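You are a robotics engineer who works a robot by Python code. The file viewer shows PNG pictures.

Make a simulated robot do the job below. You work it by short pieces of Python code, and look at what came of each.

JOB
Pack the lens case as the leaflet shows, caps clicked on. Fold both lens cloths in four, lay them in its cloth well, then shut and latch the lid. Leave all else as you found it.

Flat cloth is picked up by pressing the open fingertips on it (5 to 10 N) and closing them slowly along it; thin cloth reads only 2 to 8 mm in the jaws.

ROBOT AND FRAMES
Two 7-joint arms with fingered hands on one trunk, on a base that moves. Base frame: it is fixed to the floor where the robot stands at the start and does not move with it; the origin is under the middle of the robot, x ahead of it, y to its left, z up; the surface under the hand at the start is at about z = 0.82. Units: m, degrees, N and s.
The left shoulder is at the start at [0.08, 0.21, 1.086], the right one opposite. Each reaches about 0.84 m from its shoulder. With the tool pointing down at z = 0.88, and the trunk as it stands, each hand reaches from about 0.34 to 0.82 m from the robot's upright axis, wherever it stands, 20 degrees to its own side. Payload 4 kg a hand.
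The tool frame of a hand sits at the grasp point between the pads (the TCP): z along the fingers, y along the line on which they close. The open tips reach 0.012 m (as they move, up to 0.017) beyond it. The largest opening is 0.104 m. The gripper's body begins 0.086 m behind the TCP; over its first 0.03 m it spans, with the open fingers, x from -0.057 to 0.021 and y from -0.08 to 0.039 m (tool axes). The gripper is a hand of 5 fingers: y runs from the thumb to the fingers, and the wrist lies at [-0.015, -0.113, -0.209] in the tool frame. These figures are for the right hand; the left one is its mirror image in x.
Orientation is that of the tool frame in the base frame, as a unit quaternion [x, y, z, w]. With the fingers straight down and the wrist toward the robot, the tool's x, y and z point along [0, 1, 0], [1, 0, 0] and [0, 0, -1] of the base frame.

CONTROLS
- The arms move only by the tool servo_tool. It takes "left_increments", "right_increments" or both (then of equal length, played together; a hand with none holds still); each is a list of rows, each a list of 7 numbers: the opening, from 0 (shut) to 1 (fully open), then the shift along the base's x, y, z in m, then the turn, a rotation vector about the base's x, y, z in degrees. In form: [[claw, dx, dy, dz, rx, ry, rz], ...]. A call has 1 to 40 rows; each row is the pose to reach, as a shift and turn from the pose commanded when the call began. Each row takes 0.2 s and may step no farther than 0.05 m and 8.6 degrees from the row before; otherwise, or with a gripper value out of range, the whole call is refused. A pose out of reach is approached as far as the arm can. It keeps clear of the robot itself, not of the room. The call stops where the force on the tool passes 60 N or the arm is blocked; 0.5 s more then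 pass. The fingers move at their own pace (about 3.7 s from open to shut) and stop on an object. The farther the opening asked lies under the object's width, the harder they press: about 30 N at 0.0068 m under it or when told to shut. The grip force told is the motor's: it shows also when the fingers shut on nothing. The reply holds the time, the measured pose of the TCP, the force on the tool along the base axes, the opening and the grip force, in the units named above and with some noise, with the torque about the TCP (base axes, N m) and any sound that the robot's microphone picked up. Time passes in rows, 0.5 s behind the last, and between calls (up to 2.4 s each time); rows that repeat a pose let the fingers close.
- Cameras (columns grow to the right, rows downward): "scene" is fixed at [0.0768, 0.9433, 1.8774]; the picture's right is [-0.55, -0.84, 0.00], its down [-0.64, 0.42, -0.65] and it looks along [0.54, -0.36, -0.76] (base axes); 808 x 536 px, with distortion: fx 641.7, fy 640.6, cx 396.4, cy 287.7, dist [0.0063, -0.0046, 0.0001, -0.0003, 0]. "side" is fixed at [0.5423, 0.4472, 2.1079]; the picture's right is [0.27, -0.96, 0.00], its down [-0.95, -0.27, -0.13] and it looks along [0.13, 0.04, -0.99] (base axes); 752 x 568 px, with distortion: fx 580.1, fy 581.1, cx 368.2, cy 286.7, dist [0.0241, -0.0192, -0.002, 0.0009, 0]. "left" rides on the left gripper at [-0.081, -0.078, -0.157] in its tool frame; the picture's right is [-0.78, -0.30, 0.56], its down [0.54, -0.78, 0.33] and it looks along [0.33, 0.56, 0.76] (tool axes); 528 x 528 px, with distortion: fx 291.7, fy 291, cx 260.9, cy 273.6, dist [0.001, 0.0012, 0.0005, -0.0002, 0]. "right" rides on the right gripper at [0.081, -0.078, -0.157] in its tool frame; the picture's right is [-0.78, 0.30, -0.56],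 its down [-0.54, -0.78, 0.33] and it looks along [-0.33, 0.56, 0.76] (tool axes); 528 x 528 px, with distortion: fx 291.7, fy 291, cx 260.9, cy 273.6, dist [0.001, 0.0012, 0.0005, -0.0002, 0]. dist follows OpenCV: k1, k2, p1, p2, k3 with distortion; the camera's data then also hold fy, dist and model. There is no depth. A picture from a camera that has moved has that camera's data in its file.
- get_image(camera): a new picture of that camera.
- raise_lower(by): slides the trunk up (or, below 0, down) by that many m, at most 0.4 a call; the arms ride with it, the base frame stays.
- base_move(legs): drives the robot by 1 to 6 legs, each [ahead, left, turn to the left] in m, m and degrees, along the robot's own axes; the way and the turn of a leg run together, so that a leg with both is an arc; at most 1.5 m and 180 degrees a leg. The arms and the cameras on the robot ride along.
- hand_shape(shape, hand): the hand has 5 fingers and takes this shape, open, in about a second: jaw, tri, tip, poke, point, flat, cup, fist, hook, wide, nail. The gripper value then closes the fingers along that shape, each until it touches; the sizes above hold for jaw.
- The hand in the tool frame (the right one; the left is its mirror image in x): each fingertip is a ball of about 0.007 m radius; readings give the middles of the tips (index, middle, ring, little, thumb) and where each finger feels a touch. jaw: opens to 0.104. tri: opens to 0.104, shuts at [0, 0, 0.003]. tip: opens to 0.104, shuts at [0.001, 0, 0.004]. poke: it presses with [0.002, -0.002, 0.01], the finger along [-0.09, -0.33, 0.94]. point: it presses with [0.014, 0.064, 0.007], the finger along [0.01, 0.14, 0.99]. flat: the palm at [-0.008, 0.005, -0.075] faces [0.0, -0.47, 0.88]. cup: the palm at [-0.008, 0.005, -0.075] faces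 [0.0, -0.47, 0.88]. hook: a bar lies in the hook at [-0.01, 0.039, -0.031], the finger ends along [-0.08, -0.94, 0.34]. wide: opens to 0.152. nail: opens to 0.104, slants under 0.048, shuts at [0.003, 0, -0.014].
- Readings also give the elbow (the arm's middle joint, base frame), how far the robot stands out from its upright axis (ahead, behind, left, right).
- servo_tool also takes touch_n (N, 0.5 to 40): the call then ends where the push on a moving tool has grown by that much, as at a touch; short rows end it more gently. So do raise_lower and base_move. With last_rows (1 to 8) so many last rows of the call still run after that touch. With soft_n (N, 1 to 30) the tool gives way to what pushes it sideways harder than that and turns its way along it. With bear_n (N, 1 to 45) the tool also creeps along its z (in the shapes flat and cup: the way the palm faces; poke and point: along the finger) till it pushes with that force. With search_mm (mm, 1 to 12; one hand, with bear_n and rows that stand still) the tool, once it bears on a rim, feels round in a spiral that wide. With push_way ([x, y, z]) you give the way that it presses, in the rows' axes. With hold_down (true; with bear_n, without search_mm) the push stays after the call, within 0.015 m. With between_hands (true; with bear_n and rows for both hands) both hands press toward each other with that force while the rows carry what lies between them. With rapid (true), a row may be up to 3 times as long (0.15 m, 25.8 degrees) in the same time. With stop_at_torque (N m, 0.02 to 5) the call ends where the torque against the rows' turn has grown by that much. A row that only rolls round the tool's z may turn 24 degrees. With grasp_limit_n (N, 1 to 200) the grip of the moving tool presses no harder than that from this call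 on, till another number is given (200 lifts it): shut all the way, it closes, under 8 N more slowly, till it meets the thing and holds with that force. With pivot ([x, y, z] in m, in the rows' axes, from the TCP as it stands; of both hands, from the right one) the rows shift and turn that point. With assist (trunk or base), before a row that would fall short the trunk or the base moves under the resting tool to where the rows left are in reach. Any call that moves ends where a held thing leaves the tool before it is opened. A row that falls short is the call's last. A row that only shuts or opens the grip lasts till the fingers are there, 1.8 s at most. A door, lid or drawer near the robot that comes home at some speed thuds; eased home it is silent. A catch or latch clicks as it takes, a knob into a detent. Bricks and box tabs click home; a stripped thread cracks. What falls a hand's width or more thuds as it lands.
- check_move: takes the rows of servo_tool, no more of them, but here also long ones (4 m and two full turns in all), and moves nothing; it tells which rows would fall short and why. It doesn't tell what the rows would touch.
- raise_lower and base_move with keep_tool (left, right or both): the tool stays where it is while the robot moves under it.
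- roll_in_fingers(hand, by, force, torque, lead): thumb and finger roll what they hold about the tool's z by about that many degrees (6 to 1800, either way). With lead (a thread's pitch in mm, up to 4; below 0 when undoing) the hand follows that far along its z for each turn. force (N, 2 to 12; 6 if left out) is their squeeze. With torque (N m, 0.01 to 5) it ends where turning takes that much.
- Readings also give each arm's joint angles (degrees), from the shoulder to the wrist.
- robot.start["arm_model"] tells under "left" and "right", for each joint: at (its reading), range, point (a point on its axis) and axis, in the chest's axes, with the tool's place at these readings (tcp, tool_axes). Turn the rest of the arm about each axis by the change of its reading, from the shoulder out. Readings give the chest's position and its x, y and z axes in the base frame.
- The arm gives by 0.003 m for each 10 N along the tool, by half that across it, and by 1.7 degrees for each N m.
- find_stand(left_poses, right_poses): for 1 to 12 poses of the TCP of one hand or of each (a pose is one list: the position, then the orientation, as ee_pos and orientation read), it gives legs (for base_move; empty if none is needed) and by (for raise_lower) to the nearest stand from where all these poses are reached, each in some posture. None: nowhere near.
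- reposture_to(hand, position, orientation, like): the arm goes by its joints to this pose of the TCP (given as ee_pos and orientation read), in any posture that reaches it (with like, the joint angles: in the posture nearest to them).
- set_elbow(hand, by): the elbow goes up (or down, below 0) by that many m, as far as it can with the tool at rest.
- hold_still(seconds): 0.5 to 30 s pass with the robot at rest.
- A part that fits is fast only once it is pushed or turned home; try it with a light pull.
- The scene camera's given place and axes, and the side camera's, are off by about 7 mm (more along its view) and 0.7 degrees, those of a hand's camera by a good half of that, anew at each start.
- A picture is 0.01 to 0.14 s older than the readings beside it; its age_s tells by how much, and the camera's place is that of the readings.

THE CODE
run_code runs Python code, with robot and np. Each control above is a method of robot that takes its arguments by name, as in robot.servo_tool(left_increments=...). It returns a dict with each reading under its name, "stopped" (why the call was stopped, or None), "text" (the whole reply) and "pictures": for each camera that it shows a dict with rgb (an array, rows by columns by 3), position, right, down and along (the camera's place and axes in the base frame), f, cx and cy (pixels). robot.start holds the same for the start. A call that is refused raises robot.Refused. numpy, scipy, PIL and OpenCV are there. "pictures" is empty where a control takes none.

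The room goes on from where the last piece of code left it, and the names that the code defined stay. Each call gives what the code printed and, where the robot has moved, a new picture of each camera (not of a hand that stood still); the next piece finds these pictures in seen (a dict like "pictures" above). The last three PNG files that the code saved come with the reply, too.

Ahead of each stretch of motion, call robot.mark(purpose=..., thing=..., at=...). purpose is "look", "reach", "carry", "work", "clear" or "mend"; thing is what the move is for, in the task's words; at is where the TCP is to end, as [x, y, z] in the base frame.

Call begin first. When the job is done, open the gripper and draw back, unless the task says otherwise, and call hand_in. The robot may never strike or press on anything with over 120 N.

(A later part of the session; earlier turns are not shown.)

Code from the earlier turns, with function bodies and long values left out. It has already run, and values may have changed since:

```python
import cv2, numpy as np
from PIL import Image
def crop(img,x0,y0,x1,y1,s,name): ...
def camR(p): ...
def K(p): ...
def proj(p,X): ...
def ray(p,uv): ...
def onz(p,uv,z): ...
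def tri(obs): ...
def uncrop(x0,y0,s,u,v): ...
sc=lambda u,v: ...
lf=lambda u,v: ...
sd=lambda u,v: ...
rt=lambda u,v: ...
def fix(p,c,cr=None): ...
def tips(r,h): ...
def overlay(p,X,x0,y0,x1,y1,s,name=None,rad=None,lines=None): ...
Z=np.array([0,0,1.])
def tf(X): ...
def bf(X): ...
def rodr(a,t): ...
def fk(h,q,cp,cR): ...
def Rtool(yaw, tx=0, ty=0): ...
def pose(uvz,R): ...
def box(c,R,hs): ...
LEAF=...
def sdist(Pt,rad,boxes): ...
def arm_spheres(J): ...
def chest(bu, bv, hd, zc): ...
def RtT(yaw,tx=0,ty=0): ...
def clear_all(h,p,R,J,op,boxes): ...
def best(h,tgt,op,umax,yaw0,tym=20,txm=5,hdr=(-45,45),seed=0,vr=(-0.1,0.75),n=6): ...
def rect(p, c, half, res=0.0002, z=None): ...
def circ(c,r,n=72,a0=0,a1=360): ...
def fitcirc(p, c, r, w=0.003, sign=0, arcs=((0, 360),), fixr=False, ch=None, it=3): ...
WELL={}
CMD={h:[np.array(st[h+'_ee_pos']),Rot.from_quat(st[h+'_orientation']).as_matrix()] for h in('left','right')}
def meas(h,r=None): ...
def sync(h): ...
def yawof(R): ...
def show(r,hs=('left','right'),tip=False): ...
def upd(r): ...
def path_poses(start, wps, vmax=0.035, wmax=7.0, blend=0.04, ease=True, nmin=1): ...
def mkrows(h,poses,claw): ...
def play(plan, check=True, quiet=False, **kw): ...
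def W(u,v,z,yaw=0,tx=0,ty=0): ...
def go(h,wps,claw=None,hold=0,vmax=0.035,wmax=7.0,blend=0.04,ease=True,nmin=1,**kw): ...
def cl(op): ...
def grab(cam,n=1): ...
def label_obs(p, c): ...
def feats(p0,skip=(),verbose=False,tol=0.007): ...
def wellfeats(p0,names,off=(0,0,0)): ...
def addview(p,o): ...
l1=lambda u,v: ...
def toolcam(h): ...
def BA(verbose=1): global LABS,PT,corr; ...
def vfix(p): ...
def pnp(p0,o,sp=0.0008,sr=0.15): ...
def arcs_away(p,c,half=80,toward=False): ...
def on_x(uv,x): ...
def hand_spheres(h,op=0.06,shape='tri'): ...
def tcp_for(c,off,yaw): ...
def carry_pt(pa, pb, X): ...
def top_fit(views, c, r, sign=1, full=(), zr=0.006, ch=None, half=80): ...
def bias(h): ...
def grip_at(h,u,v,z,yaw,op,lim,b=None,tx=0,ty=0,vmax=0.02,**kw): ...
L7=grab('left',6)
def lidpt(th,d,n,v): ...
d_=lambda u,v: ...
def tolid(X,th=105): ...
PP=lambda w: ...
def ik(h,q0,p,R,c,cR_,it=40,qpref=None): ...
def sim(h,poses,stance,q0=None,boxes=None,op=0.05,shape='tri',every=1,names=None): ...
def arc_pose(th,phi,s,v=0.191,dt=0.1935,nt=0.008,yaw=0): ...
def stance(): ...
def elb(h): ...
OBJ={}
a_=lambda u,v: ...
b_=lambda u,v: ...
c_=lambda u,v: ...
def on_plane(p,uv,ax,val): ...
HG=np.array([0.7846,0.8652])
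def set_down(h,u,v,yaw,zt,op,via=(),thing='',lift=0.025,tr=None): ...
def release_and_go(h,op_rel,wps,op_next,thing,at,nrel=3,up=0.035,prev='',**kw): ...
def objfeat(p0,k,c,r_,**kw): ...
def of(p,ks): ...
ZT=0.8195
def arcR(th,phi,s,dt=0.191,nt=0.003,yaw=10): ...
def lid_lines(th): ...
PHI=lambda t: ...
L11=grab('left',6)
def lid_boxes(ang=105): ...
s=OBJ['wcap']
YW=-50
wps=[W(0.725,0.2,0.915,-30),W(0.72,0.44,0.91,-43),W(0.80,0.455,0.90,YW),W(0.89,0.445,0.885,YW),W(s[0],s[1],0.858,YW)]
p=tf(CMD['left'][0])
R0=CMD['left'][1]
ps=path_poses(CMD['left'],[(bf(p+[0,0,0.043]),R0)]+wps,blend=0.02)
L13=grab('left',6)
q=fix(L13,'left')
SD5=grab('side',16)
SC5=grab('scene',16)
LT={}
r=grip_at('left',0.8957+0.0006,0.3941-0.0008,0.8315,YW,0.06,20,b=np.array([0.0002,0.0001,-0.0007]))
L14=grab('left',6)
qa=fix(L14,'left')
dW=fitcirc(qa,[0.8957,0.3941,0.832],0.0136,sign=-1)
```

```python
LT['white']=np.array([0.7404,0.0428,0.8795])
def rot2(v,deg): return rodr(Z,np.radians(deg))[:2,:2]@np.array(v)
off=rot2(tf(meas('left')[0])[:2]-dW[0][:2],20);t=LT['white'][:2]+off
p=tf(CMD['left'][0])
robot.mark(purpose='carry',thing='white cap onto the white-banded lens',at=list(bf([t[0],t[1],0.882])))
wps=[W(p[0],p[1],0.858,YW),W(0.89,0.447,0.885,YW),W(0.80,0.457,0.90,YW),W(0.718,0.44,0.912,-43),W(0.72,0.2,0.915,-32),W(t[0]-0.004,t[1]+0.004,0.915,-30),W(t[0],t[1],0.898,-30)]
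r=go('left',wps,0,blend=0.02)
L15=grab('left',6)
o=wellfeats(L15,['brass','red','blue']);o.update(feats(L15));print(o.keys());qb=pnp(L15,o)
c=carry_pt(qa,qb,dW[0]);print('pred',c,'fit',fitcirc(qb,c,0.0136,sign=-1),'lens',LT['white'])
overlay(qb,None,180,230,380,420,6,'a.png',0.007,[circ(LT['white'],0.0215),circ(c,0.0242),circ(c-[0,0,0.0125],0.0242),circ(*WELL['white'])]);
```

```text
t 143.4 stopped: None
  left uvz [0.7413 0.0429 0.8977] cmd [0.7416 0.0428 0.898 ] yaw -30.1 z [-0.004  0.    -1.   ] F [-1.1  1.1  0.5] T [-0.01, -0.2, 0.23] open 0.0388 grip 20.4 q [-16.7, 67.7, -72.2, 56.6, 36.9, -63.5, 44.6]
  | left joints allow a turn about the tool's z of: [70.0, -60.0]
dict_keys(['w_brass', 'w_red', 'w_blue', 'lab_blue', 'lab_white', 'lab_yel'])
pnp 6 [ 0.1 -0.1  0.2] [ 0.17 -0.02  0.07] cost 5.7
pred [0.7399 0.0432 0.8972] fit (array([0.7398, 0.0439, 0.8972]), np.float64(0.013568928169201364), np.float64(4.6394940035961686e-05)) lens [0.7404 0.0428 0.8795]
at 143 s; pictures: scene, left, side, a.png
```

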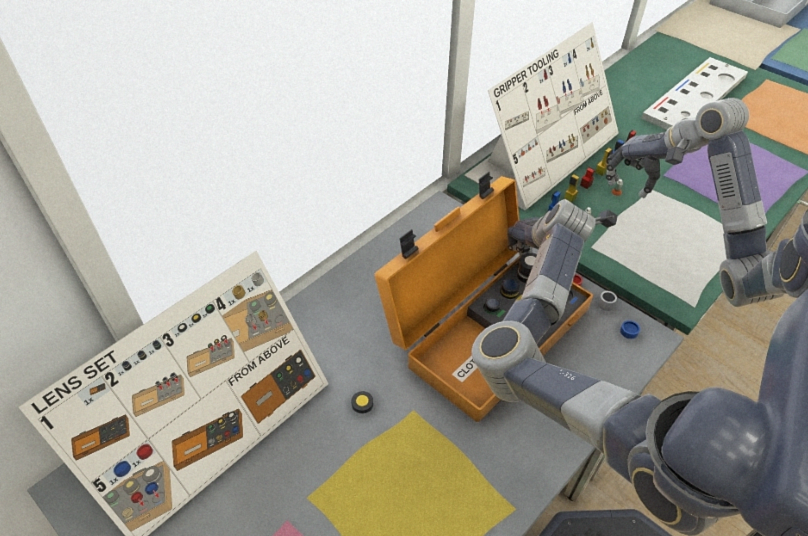

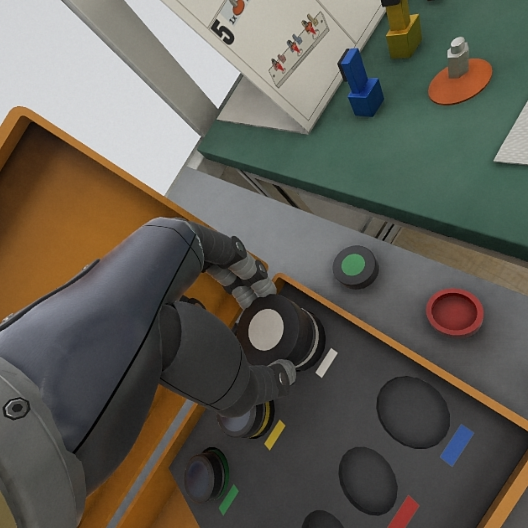

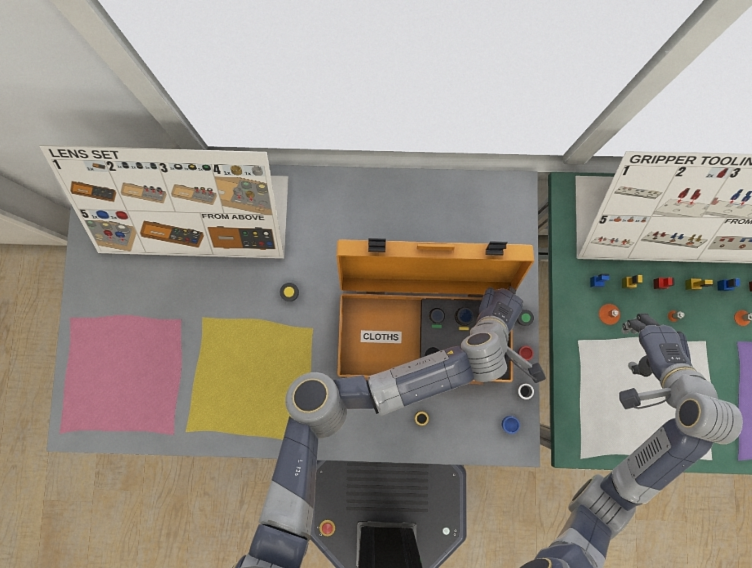

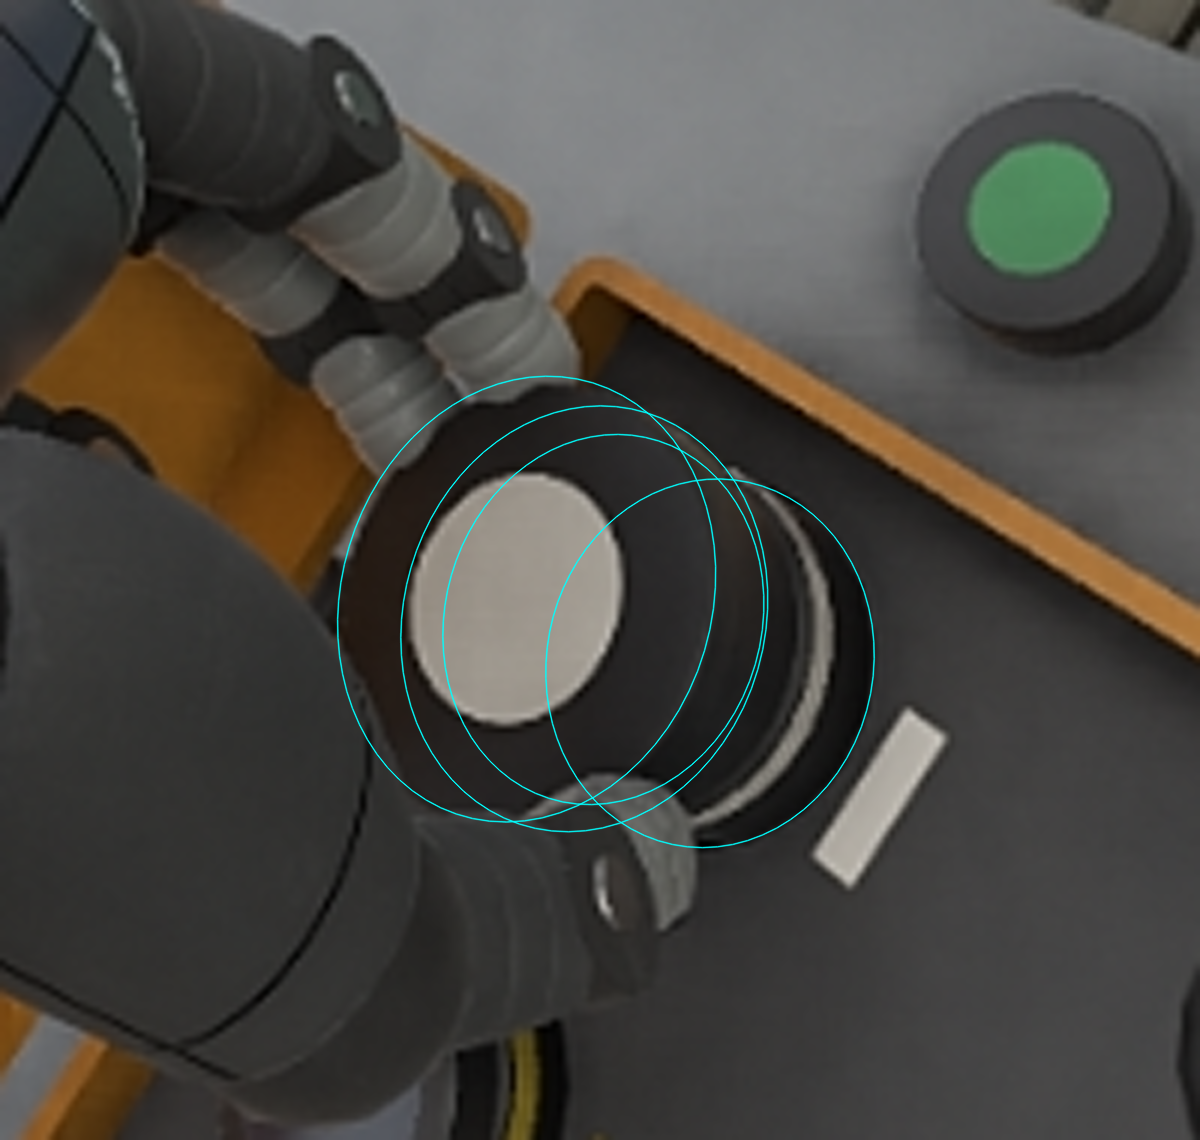

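```python
p=tf(CMD['left'][0])+[0.0006,-0.0009,0]
robot.mark(purpose='work',thing='white cap: press it home',at=list(bf([p[0],p[1],0.882])))
ps=[W(p[0],p[1],z,-30) for z in np.arange(0.896,0.8775,-0.002)]
r=play({'left':(ps,0)},touch_n=7);print(r['left_fingertips'])
L16=grab('left',6);qb=pnp(L16,wellfeats(L16,['brass','red','blue']))
c=carry_pt(qa,qb,dW[0]);print('pred',c,'fit',fitcirc(qb,c,0.0136,sign=-1),'lens',LT['white'])
overlay(qb,None,180,230,380,420,6,'a.png');
```

```text
t 145.7 stopped: stopped in row 9 (left hand): the force on the tool changed by as much as was asked; the commanded pose now lies on the row's line, as far along as the tool got
  left uvz [0.7423 0.0418 0.8871] cmd [0.7423 0.0418 0.8871] yaw -30.3 z [ 0.001 -0.002 -1.   ] F [-0.4  0.3  1.5] T [0.01, -0.17, 0.12] open 0.0388 grip 20.7 q [-16.8, 67.1, -73.6, 55.5, 36.8, -61.4, 45.2]
  | left joints allow a turn about the tool's z of: [70.0, -60.0]
  | stopped in row 9 (left hand): the force on the tool changed by as much as was asked; the commanded pose now lies on the row's line, as far along as the tool got
[[-0.0093, 0.0254, 0.0043], [0.0092, 0.0264, 0.0048], [0.0248, -0.0037, -0.0662], [0.0371, -0.006, -0.0716], [-0.0003, -0.0292, 0.0027]]
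pnp 2 [ 0.1  0.  -0.1] [ 0.02 -0.01  0.03] cost 0.1
pred [0.7408 0.0417 0.8869] fit (array([0.7405, 0.0423, 0.8869]), np.float64(0.013675150261341463), np.float64(4.7557196916089424e-05)) lens [0.7404 0.0428 0.8795]
at 146 s; pictures: scene, left, side, a.png
```

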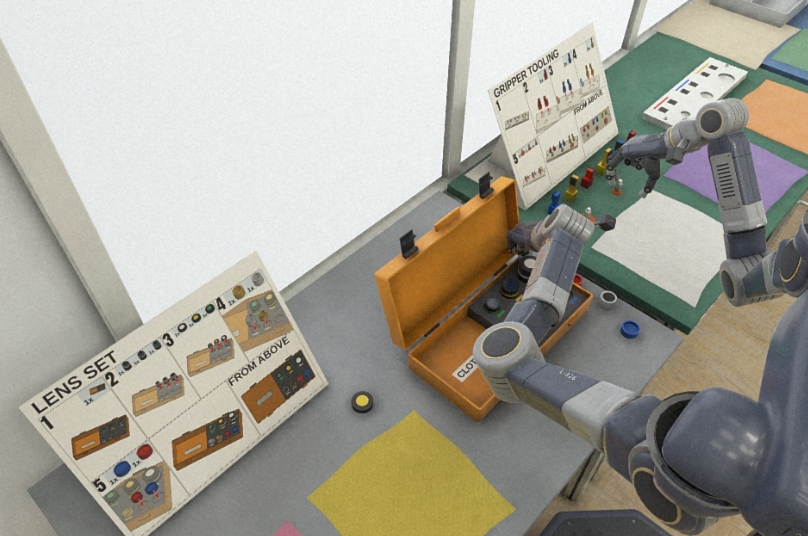

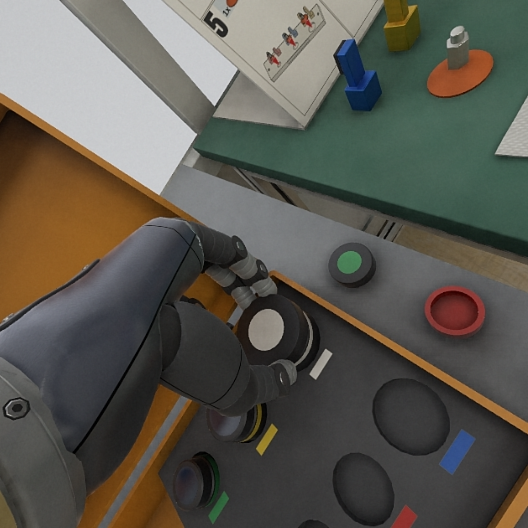

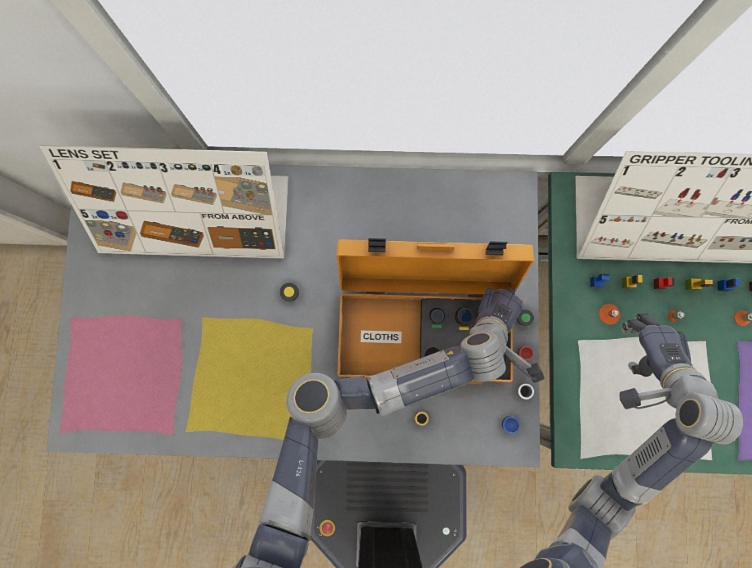

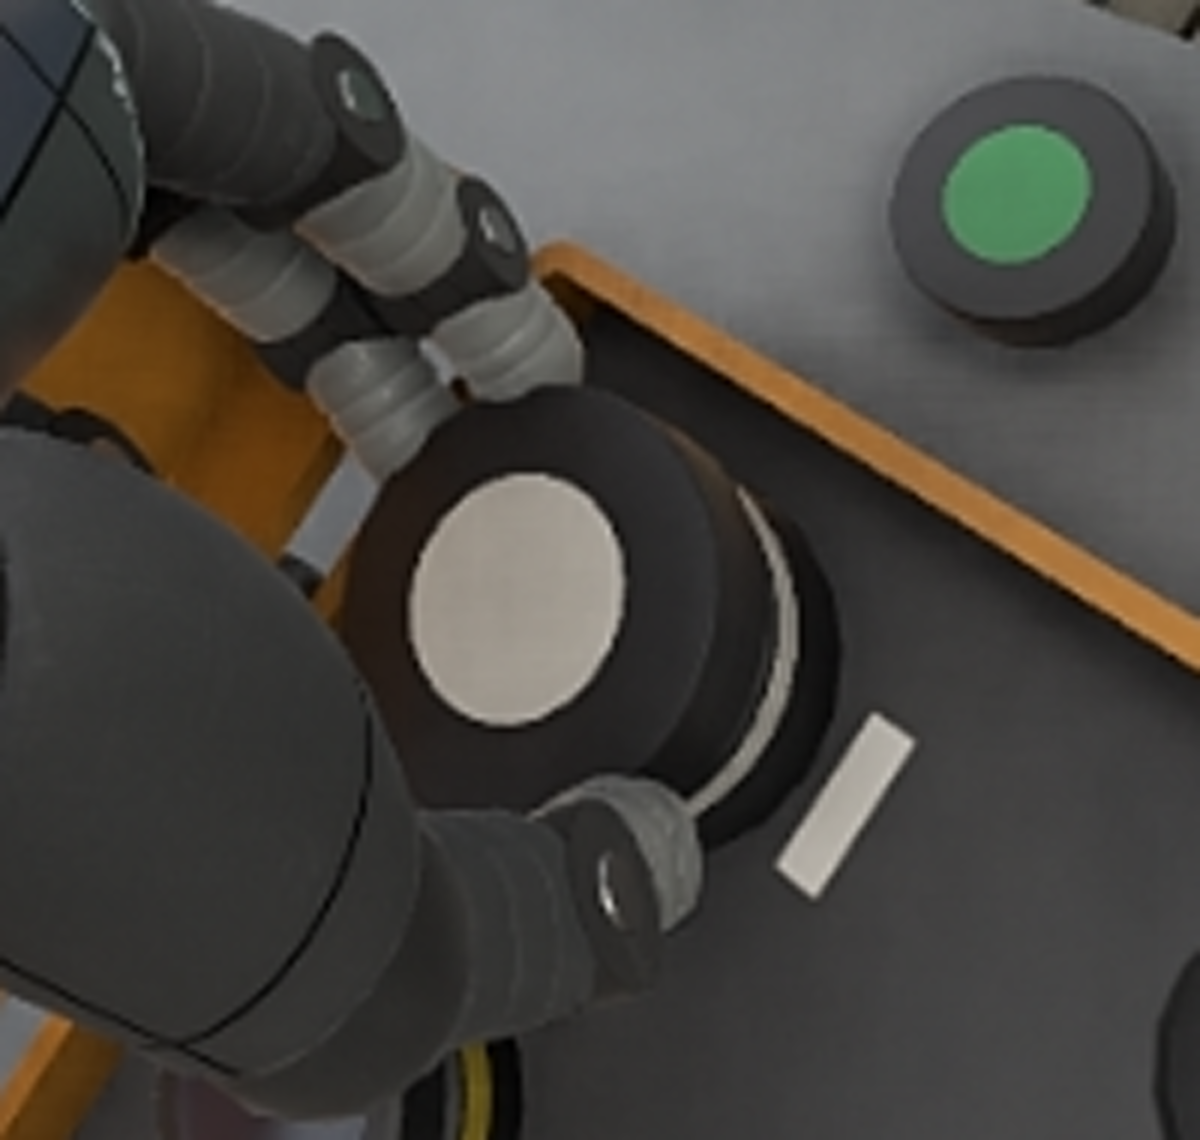

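```python
p0,R0=CMD['left']
ps=[(p0-[0,0,d],R0) for d in np.arange(0.002,0.0201,0.0015)]
r=play({'left':(ps,0)},touch_n=22,grasp_limit_n=28);print(r['left_fingertips'])
L17=grab('left',6);qb=pnp(L17,wellfeats(L17,['brass','red','blue']))
c=carry_pt(qa,qb,dW[0]);print('pred',c,'fit',fitcirc(qb,c,0.0136,sign=-1),'lens',LT['white'])
overlay(qb,None,180,230,380,420,6,'a.png');
```

```text
t 148.7 stopped: stopped in row 12 (left hand): the force on the tool changed by as much as was asked; the commanded pose now lies on the row's line, as far along as the tool got
  left uvz [0.7437 0.041  0.8846] cmd [0.7437 0.041  0.8846] yaw -30.3 z [ 0.005 -0.002 -1.   ] F [-1.2  0.6  2.9] T [0.18, -0.5, 0.12] open 0.0361 grip 27.6 q [-17.2, 66.7, -73.0, 54.8, 36.2, -60.9, 44.8]
  | left joints allow a turn about the tool's z of: [70.0, -60.0]
  | heard: snap
  | stopped in row 12 (left hand): the force on the tool changed by as much as was asked; the commanded pose now lies on the row's line, as far along as the tool got
[[-0.009, 0.0254, 0.0039], [0.008, 0.026, 0.0028], [0.0248, -0.0037, -0.0662], [0.0371, -0.006, -0.0716], [-0.0004, -0.0299, 0.0039]]
pnp 2 [ 0.2  0.  -0.2] [ 0.05 -0.    0.06] cost 0.2
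pred [0.7422 0.0411 0.8845] fit (array([0.7423, 0.0416, 0.8845]), np.float64(0.013783947429017018), np.float64(8.77108567276492e-05)) lens [0.7404 0.0428 0.8795]
at 149 s; pictures: scene, side, a.png
```

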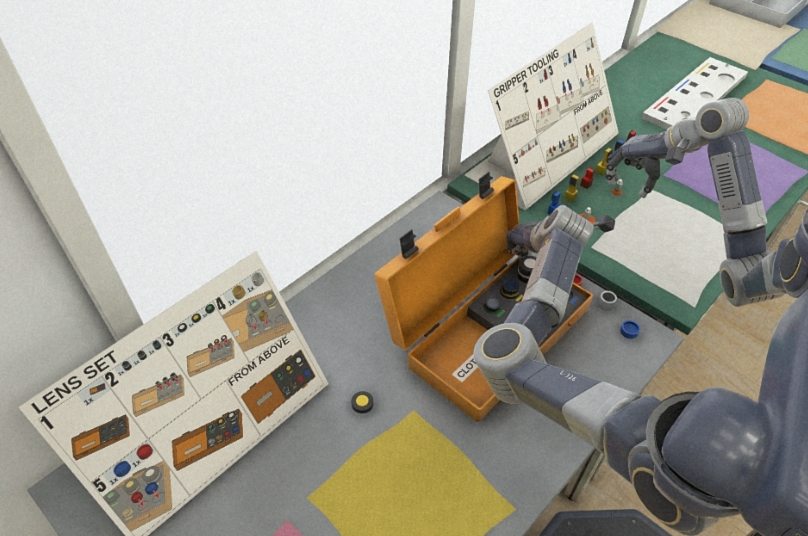

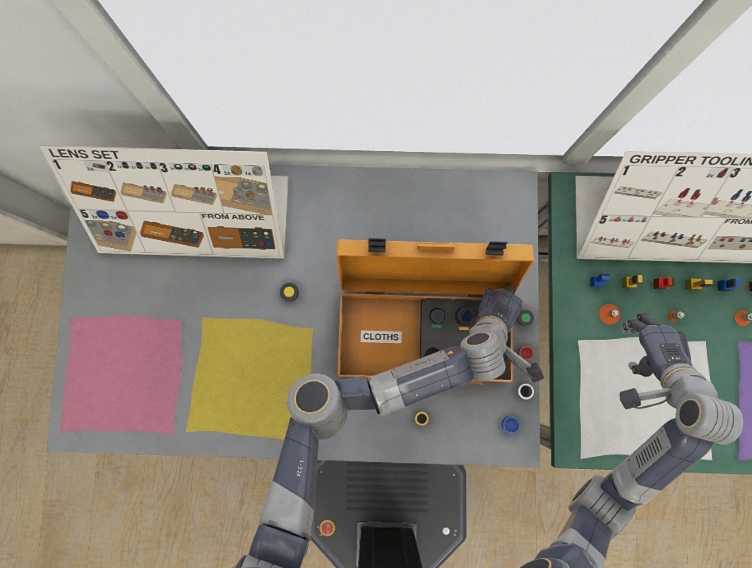

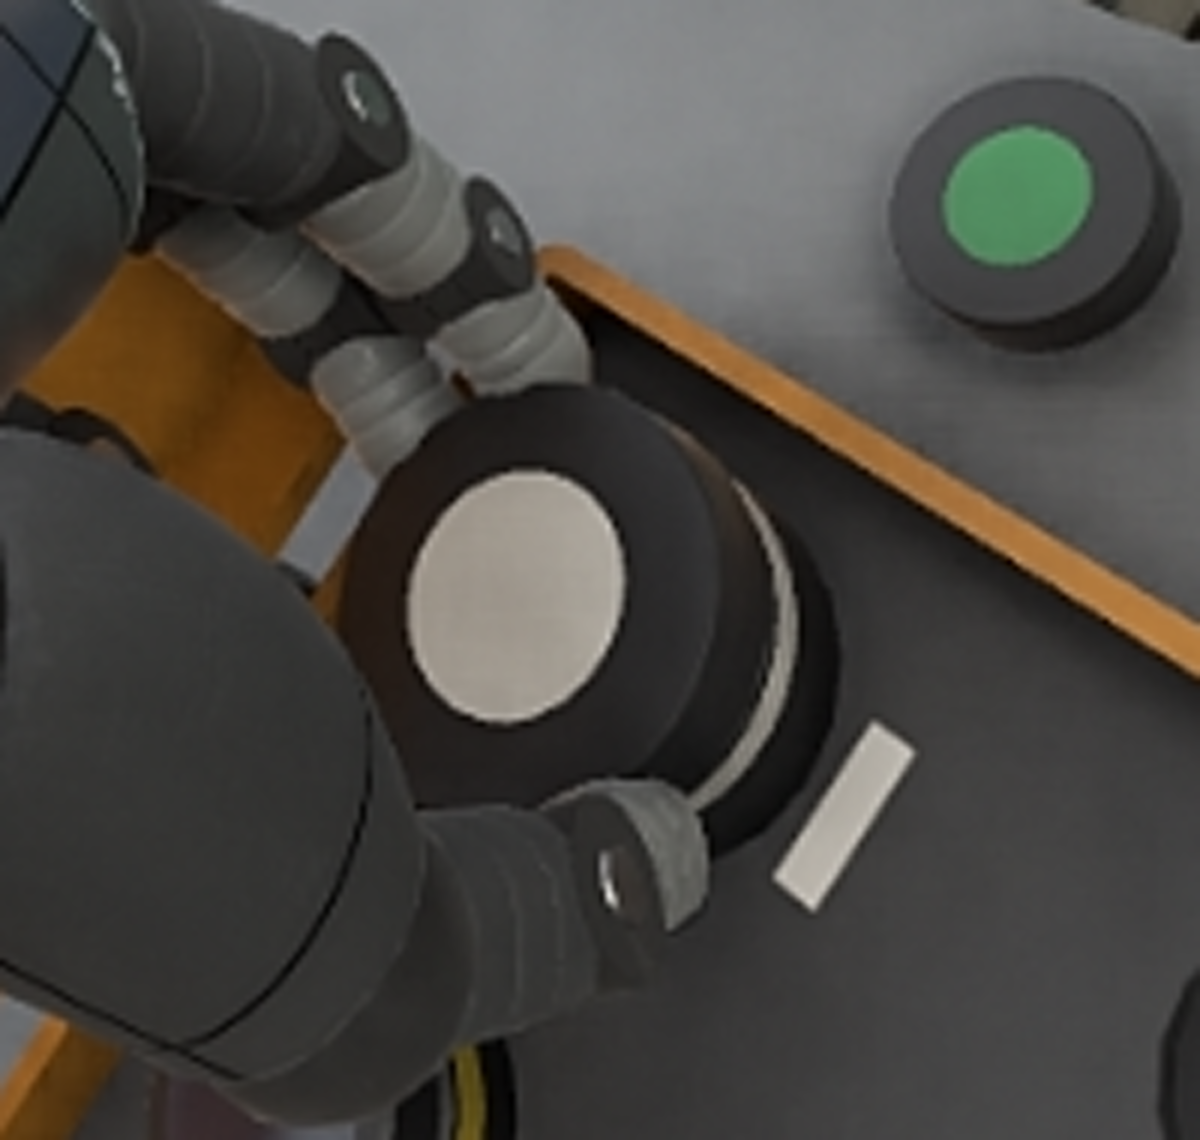

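```python
p0,R0=CMD['left']
p1=p0+bf([-0.0016,0.0012,0])
r=play({'left':([(p1+[0,0,0.003],R0),(p1+[0,0,0.007],R0)],0)})
L18=grab('left',6)
Image.fromarray(np.hstack([overlay(fix(L17,'left'),None,220,270,350,400,6),overlay(fix(L18,'left'),None,220,270,350,400,6)])).save('a.png')
```

```text
t 149.5 stopped: None
  left uvz [0.7413 0.043  0.8889] cmd [0.7421 0.0422 0.8916] yaw -30.3 z [ 0.004 -0.005 -1.   ] F [ 0.4 -2.2 -3.1] T [0.19, -0.54, 0.1] open 0.0357 grip 28.1 q [-16.3, 66.6, -73.0, 56.8, 35.8, -62.0, 45.3]
  | left joints allow a turn about the tool's z of: [70.0, -60.0]
at 150 s; pictures: scene, left, side, a.png
```

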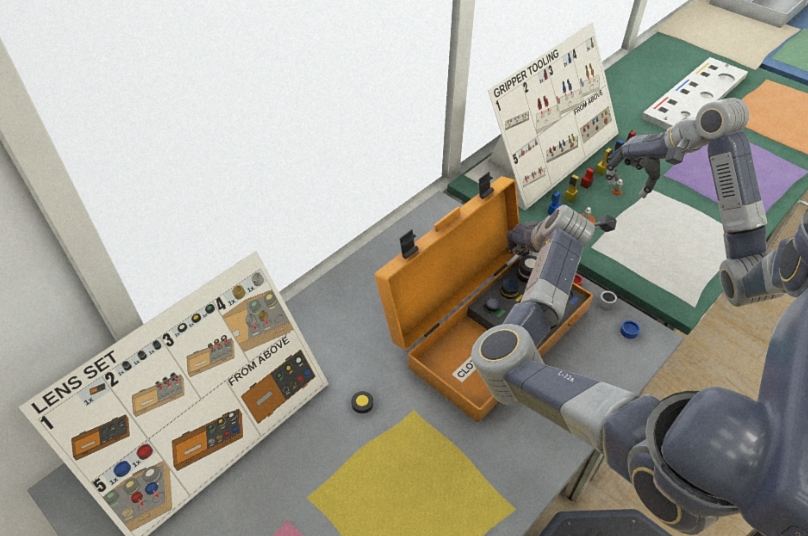

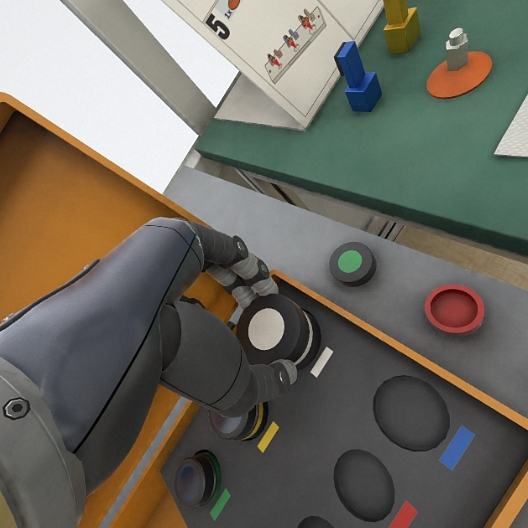

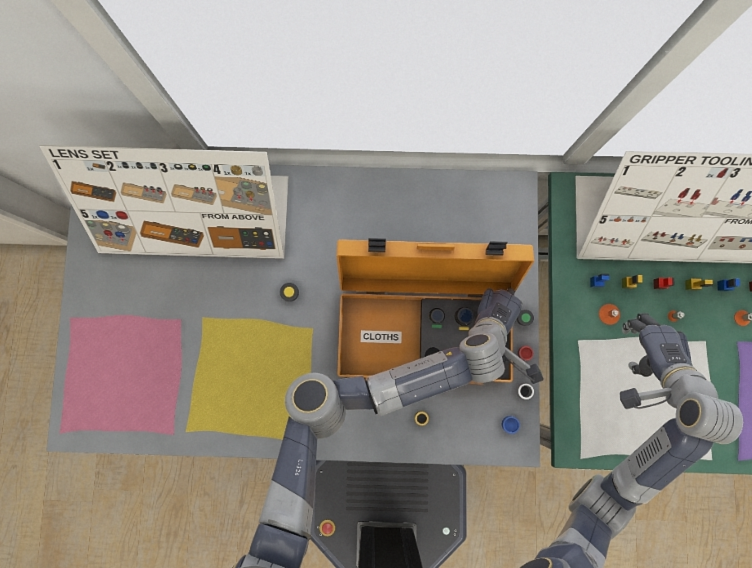

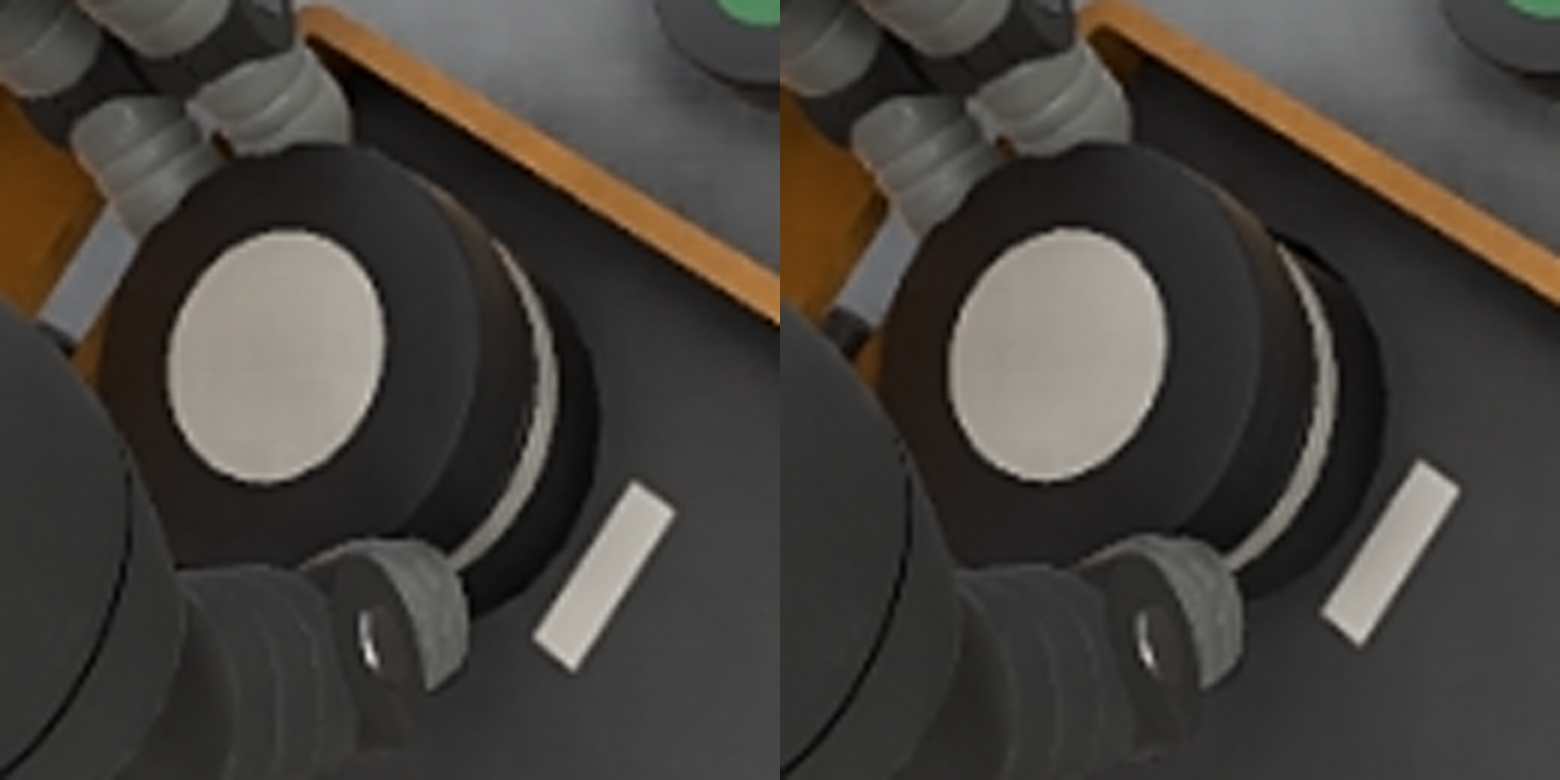

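```python
p0,R0=CMD['left'];CMD['left'][0]=p0=p0+(meas('left')[0]-p0)*np.array([1,1,0.8])
robot.mark(purpose='clear',thing='white cap',at=list(p0+[0,0,0.03]))
dn=p0+bf([0.0004,-0.0004,-0.0052])
r=play({'left':([((p0+dn)/2,R0),(dn,R0),(dn,R0),(dn,R0),(dn,R0),(dn,R0),(dn+[0,0,0.008],R0)],[0,0,0]+[cl(0.058)]*4)})
s=tf(PT['ycap']);s[2]=0.832
robot.mark(purpose='reach',thing='yellow cap',at=list(bf([s[0],s[1],0.832])))
r=go('left',[W(0.738,0.046,0.92,-30),W(0.725,0.3,0.92,-28),W(0.745,0.47,0.91,-25),W(s[0],s[1],0.885,-25),W(s[0],s[1],0.858,-25)],cl(0.059),blend=0.02)
L19=grab('left',6);q=fix(L19,'left')
cY=fitcirc(q,s,0.0115,sign=-1,ch=(1,1,-2));print(cY,fitcirc(q,s,0.021,sign=1,arcs=arcs_away(q,s)),s)
overlay(q,tips(r,'left'),180,230,380,420,6,'a.png',0.007,[circ(s,0.021),circ([s[0],s[1],ZT],0.021)]);
SD6=grab('side',8);SC6=grab('scene',8)
def dot3d(views,c,r_,**kw):
    c=np.array(c,float)
    for it in range(3):
        ob=[(p,proj(p,bf(fitcirc(p,c,r_,**kw)[0]))[0]) for p in views];X,e=tri(ob);c=tf(X)
    return c,[x.tolist() for x in e]
print('white cap top',dot3d([fix(SD6,'side'),fix(SC6,'scene')],[0.741,0.043,0.885],0.0136,sign=-1))
```

```text
t 152.2 stopped: None
  left uvz [0.7413 0.0433 0.8919] cmd [0.7417 0.0426 0.8922] yaw -29.8 z [ 0.003 -0.001 -1.   ] F [-1.   1.1 -0.5] T [-0.1, -0.19, 0.07] open 0.0585 grip 0.1 q [-16.6, 66.9, -72.5, 56.6, 35.8, -62.8, 45.4]
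  | left joints allow a turn about the tool's z of: [70.0, -60.0]
t 156.7 stopped: None
  left uvz [0.7859 0.4937 0.8585] cmd [0.7864 0.4937 0.858 ] yaw -24.7 z [-0.005  0.002 -1.   ] F [-1.3 -0.1  0. ] T [0.04, -0.21, 0.09] open 0.0589 grip 0.0 q [54.9, 55.7, -78.8, 79.9, 57.5, -56.7, -5.5]
  | left joints allow a turn about the tool's z of: [90.0, -170.0]
(array([0.787, 0.494, 0.832]), np.float64(0.01146274346475408), np.float64(4.552861959650789e-05)) (array([0.7866, 0.4938, 0.832 ]), np.float64(0.020565784347957417), np.float64(4.533135601005405e-05)) [0.7864 0.4937 0.832 ]
white cap top (array([0.7388, 0.0443, 0.8869]), [[0.0, 0.0], [-0.0, -0.0]])
at 157 s; pictures: scene, left, side, a.png
```

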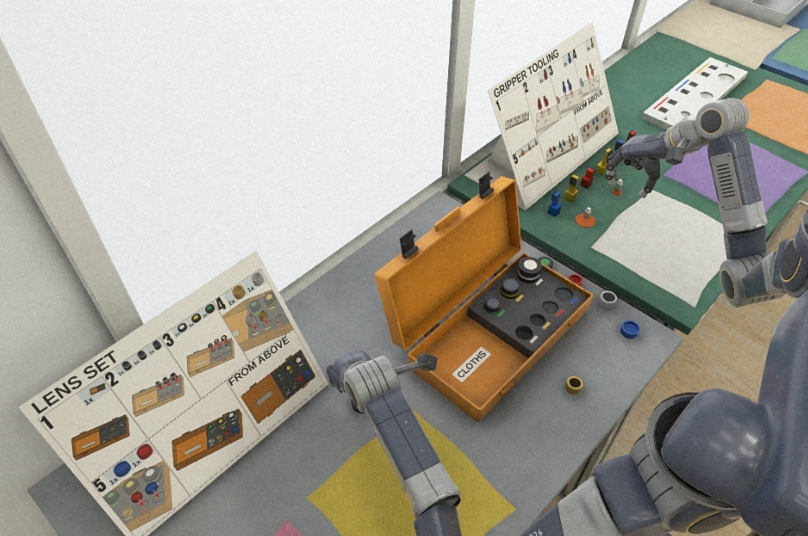

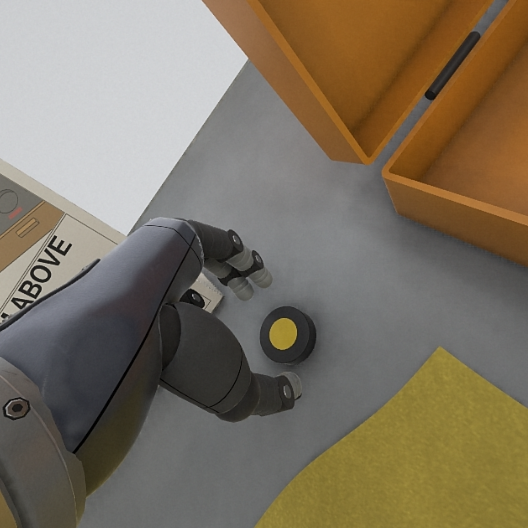

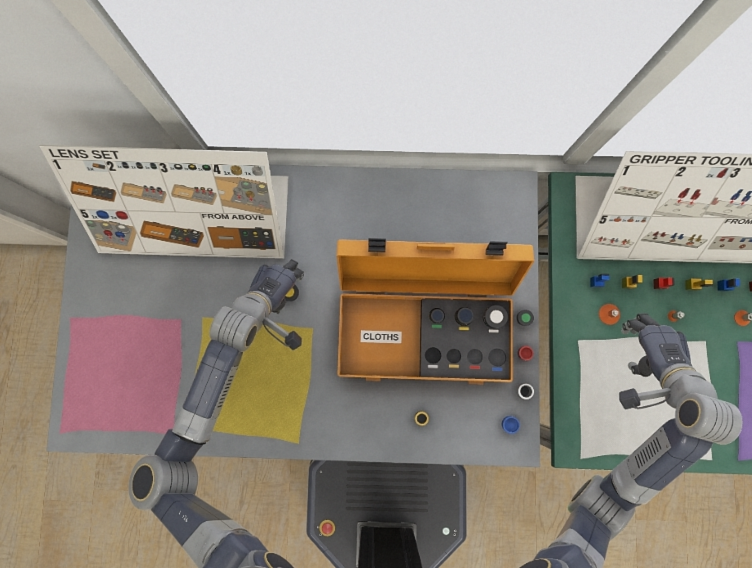

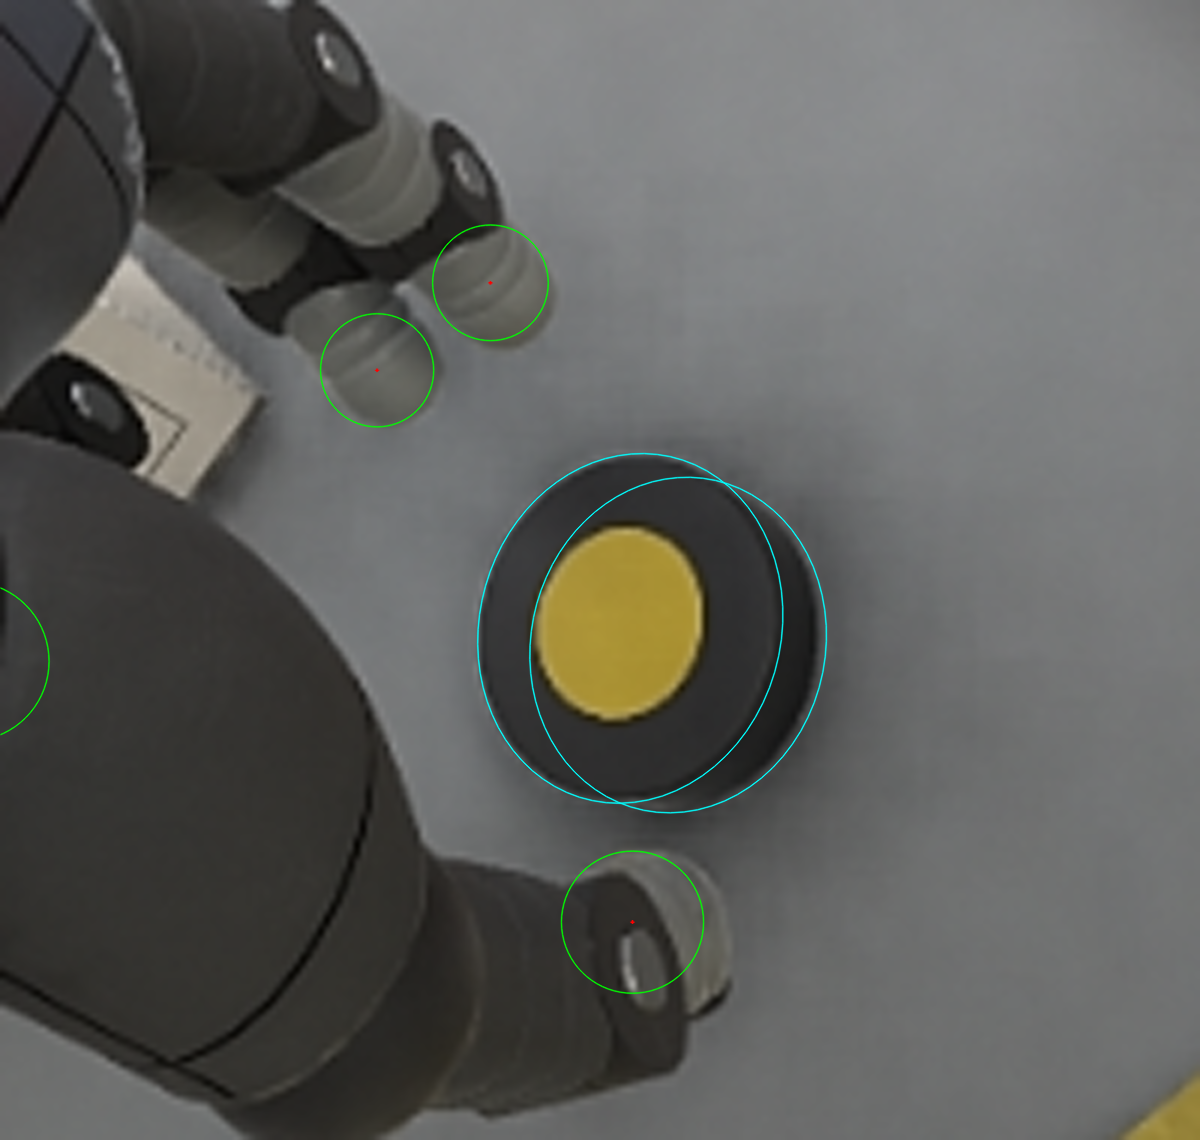

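```python
r=grip_at('left',0.787+0.001,0.494-0.0003,0.832,-25,0.054,22,b=np.array([-0.0005,0.0,0.0004]))
assert 0.027<r['left_opening']<0.043
L20=grab('left',6);qa=fix(L20,'left');YD=dict(sign=-1,ch=(1,1,-2))
dY=fitcirc(qa,cY[0],0.0115,**YD);print(dY)
off=rot2(tf(meas('left')[0])[:2]-dY[0][:2],-3);LT['yel']=np.array([0.7407,0.1070,0.8735]);t=LT['yel'][:2]+off+[0.0005,0]
p=tf(CMD['left'][0])
robot.mark(purpose='carry',thing='yellow cap onto the yellow-banded lens',at=list(bf([t[0],t[1],0.88])))
r=go('left',[W(p[0],p[1],0.87,-25),W(0.74,0.46,0.908,-26),W(0.725,0.3,0.91,-28),W(t[0]-0.004,t[1]+0.004,0.91,-28),W(t[0],t[1],0.8915,-28)],0,blend=0.02)
L21=grab('left',6)
o=wellfeats(L21,['brass','red','blue','silver']);o.update(feats(L21));print(o.keys());qb=pnp(L21,o)
c=carry_pt(qa,qb,dY[0]);print('pred',c,'fit',fitcirc(qb,c,0.0115,**YD),'lens',LT['yel'])
overlay(qb,None,180,230,380,420,6,'a.png',0.007,[circ(LT['yel'],0.018),circ(*WELL['yel'])]);
```

```text
t 159.5 stopped: None
  left uvz [0.7873 0.4935 0.832 ] cmd [0.7885 0.4937 0.8316] yaw -24.7 z [-0.005  0.002 -1.   ] F [-1.6  2.4  1.6] T [-0.07, -0.24, 0.18] open 0.0319 grip 22.0 q [54.6, 54.0, -80.8, 77.0, 57.1, -53.0, -6.9]
  | left_mean force: [-2.12, 1.79, 1.47]
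  | right_mean force: [-0.9, -0.96, -2.59]
  | left joints allow a turn about the tool's z of: [90.0, -160.0]
[[-0.0088, 0.0236, 0.0043], [0.009, 0.0241, 0.0034], [0.0253, -0.0072, -0.0619], [0.0363, -0.0073, -0.0673], [-0.0002, -0.0247, 0.0027]]
(array([0.7867, 0.4944, 0.832 ]), np.float64(0.011504260591157646), np.float64(4.595043266249324e-05))
t 163.2 stopped: None
  left uvz [0.741  0.1056 0.8914] cmd [0.7417 0.1061 0.8915] yaw -27.5 z [-0.005  0.002 -1.   ] F [-1.7  0.1 -0.2] T [0.16, -0.25, 0.23] open 0.0315 grip 22.2 q [-5.0, 62.9, -73.7, 69.2, 33.5, -66.9, 45.7]
  | left joints allow a turn about the tool's z of: [90.0, -90.0]
dict_keys(['w_brass', 'w_red', 'w_blue', 'w_silver', 'lab_green', 'lab_red', 'lab_white', 'lab_yel'])
pnp 8 [ 0.2 -0.2  0.3] [ 0.15 -0.03  0.06] cost 6.3
pred [0.7404 0.1066 0.891 ] fit (array([0.7405, 0.1066, 0.891 ]), np.float64(0.011508019354564906), np.float64(4.9274306596194806e-05)) lens [0.7407 0.107  0.8735]
at 163 s; pictures: scene, left, side, a.png
```

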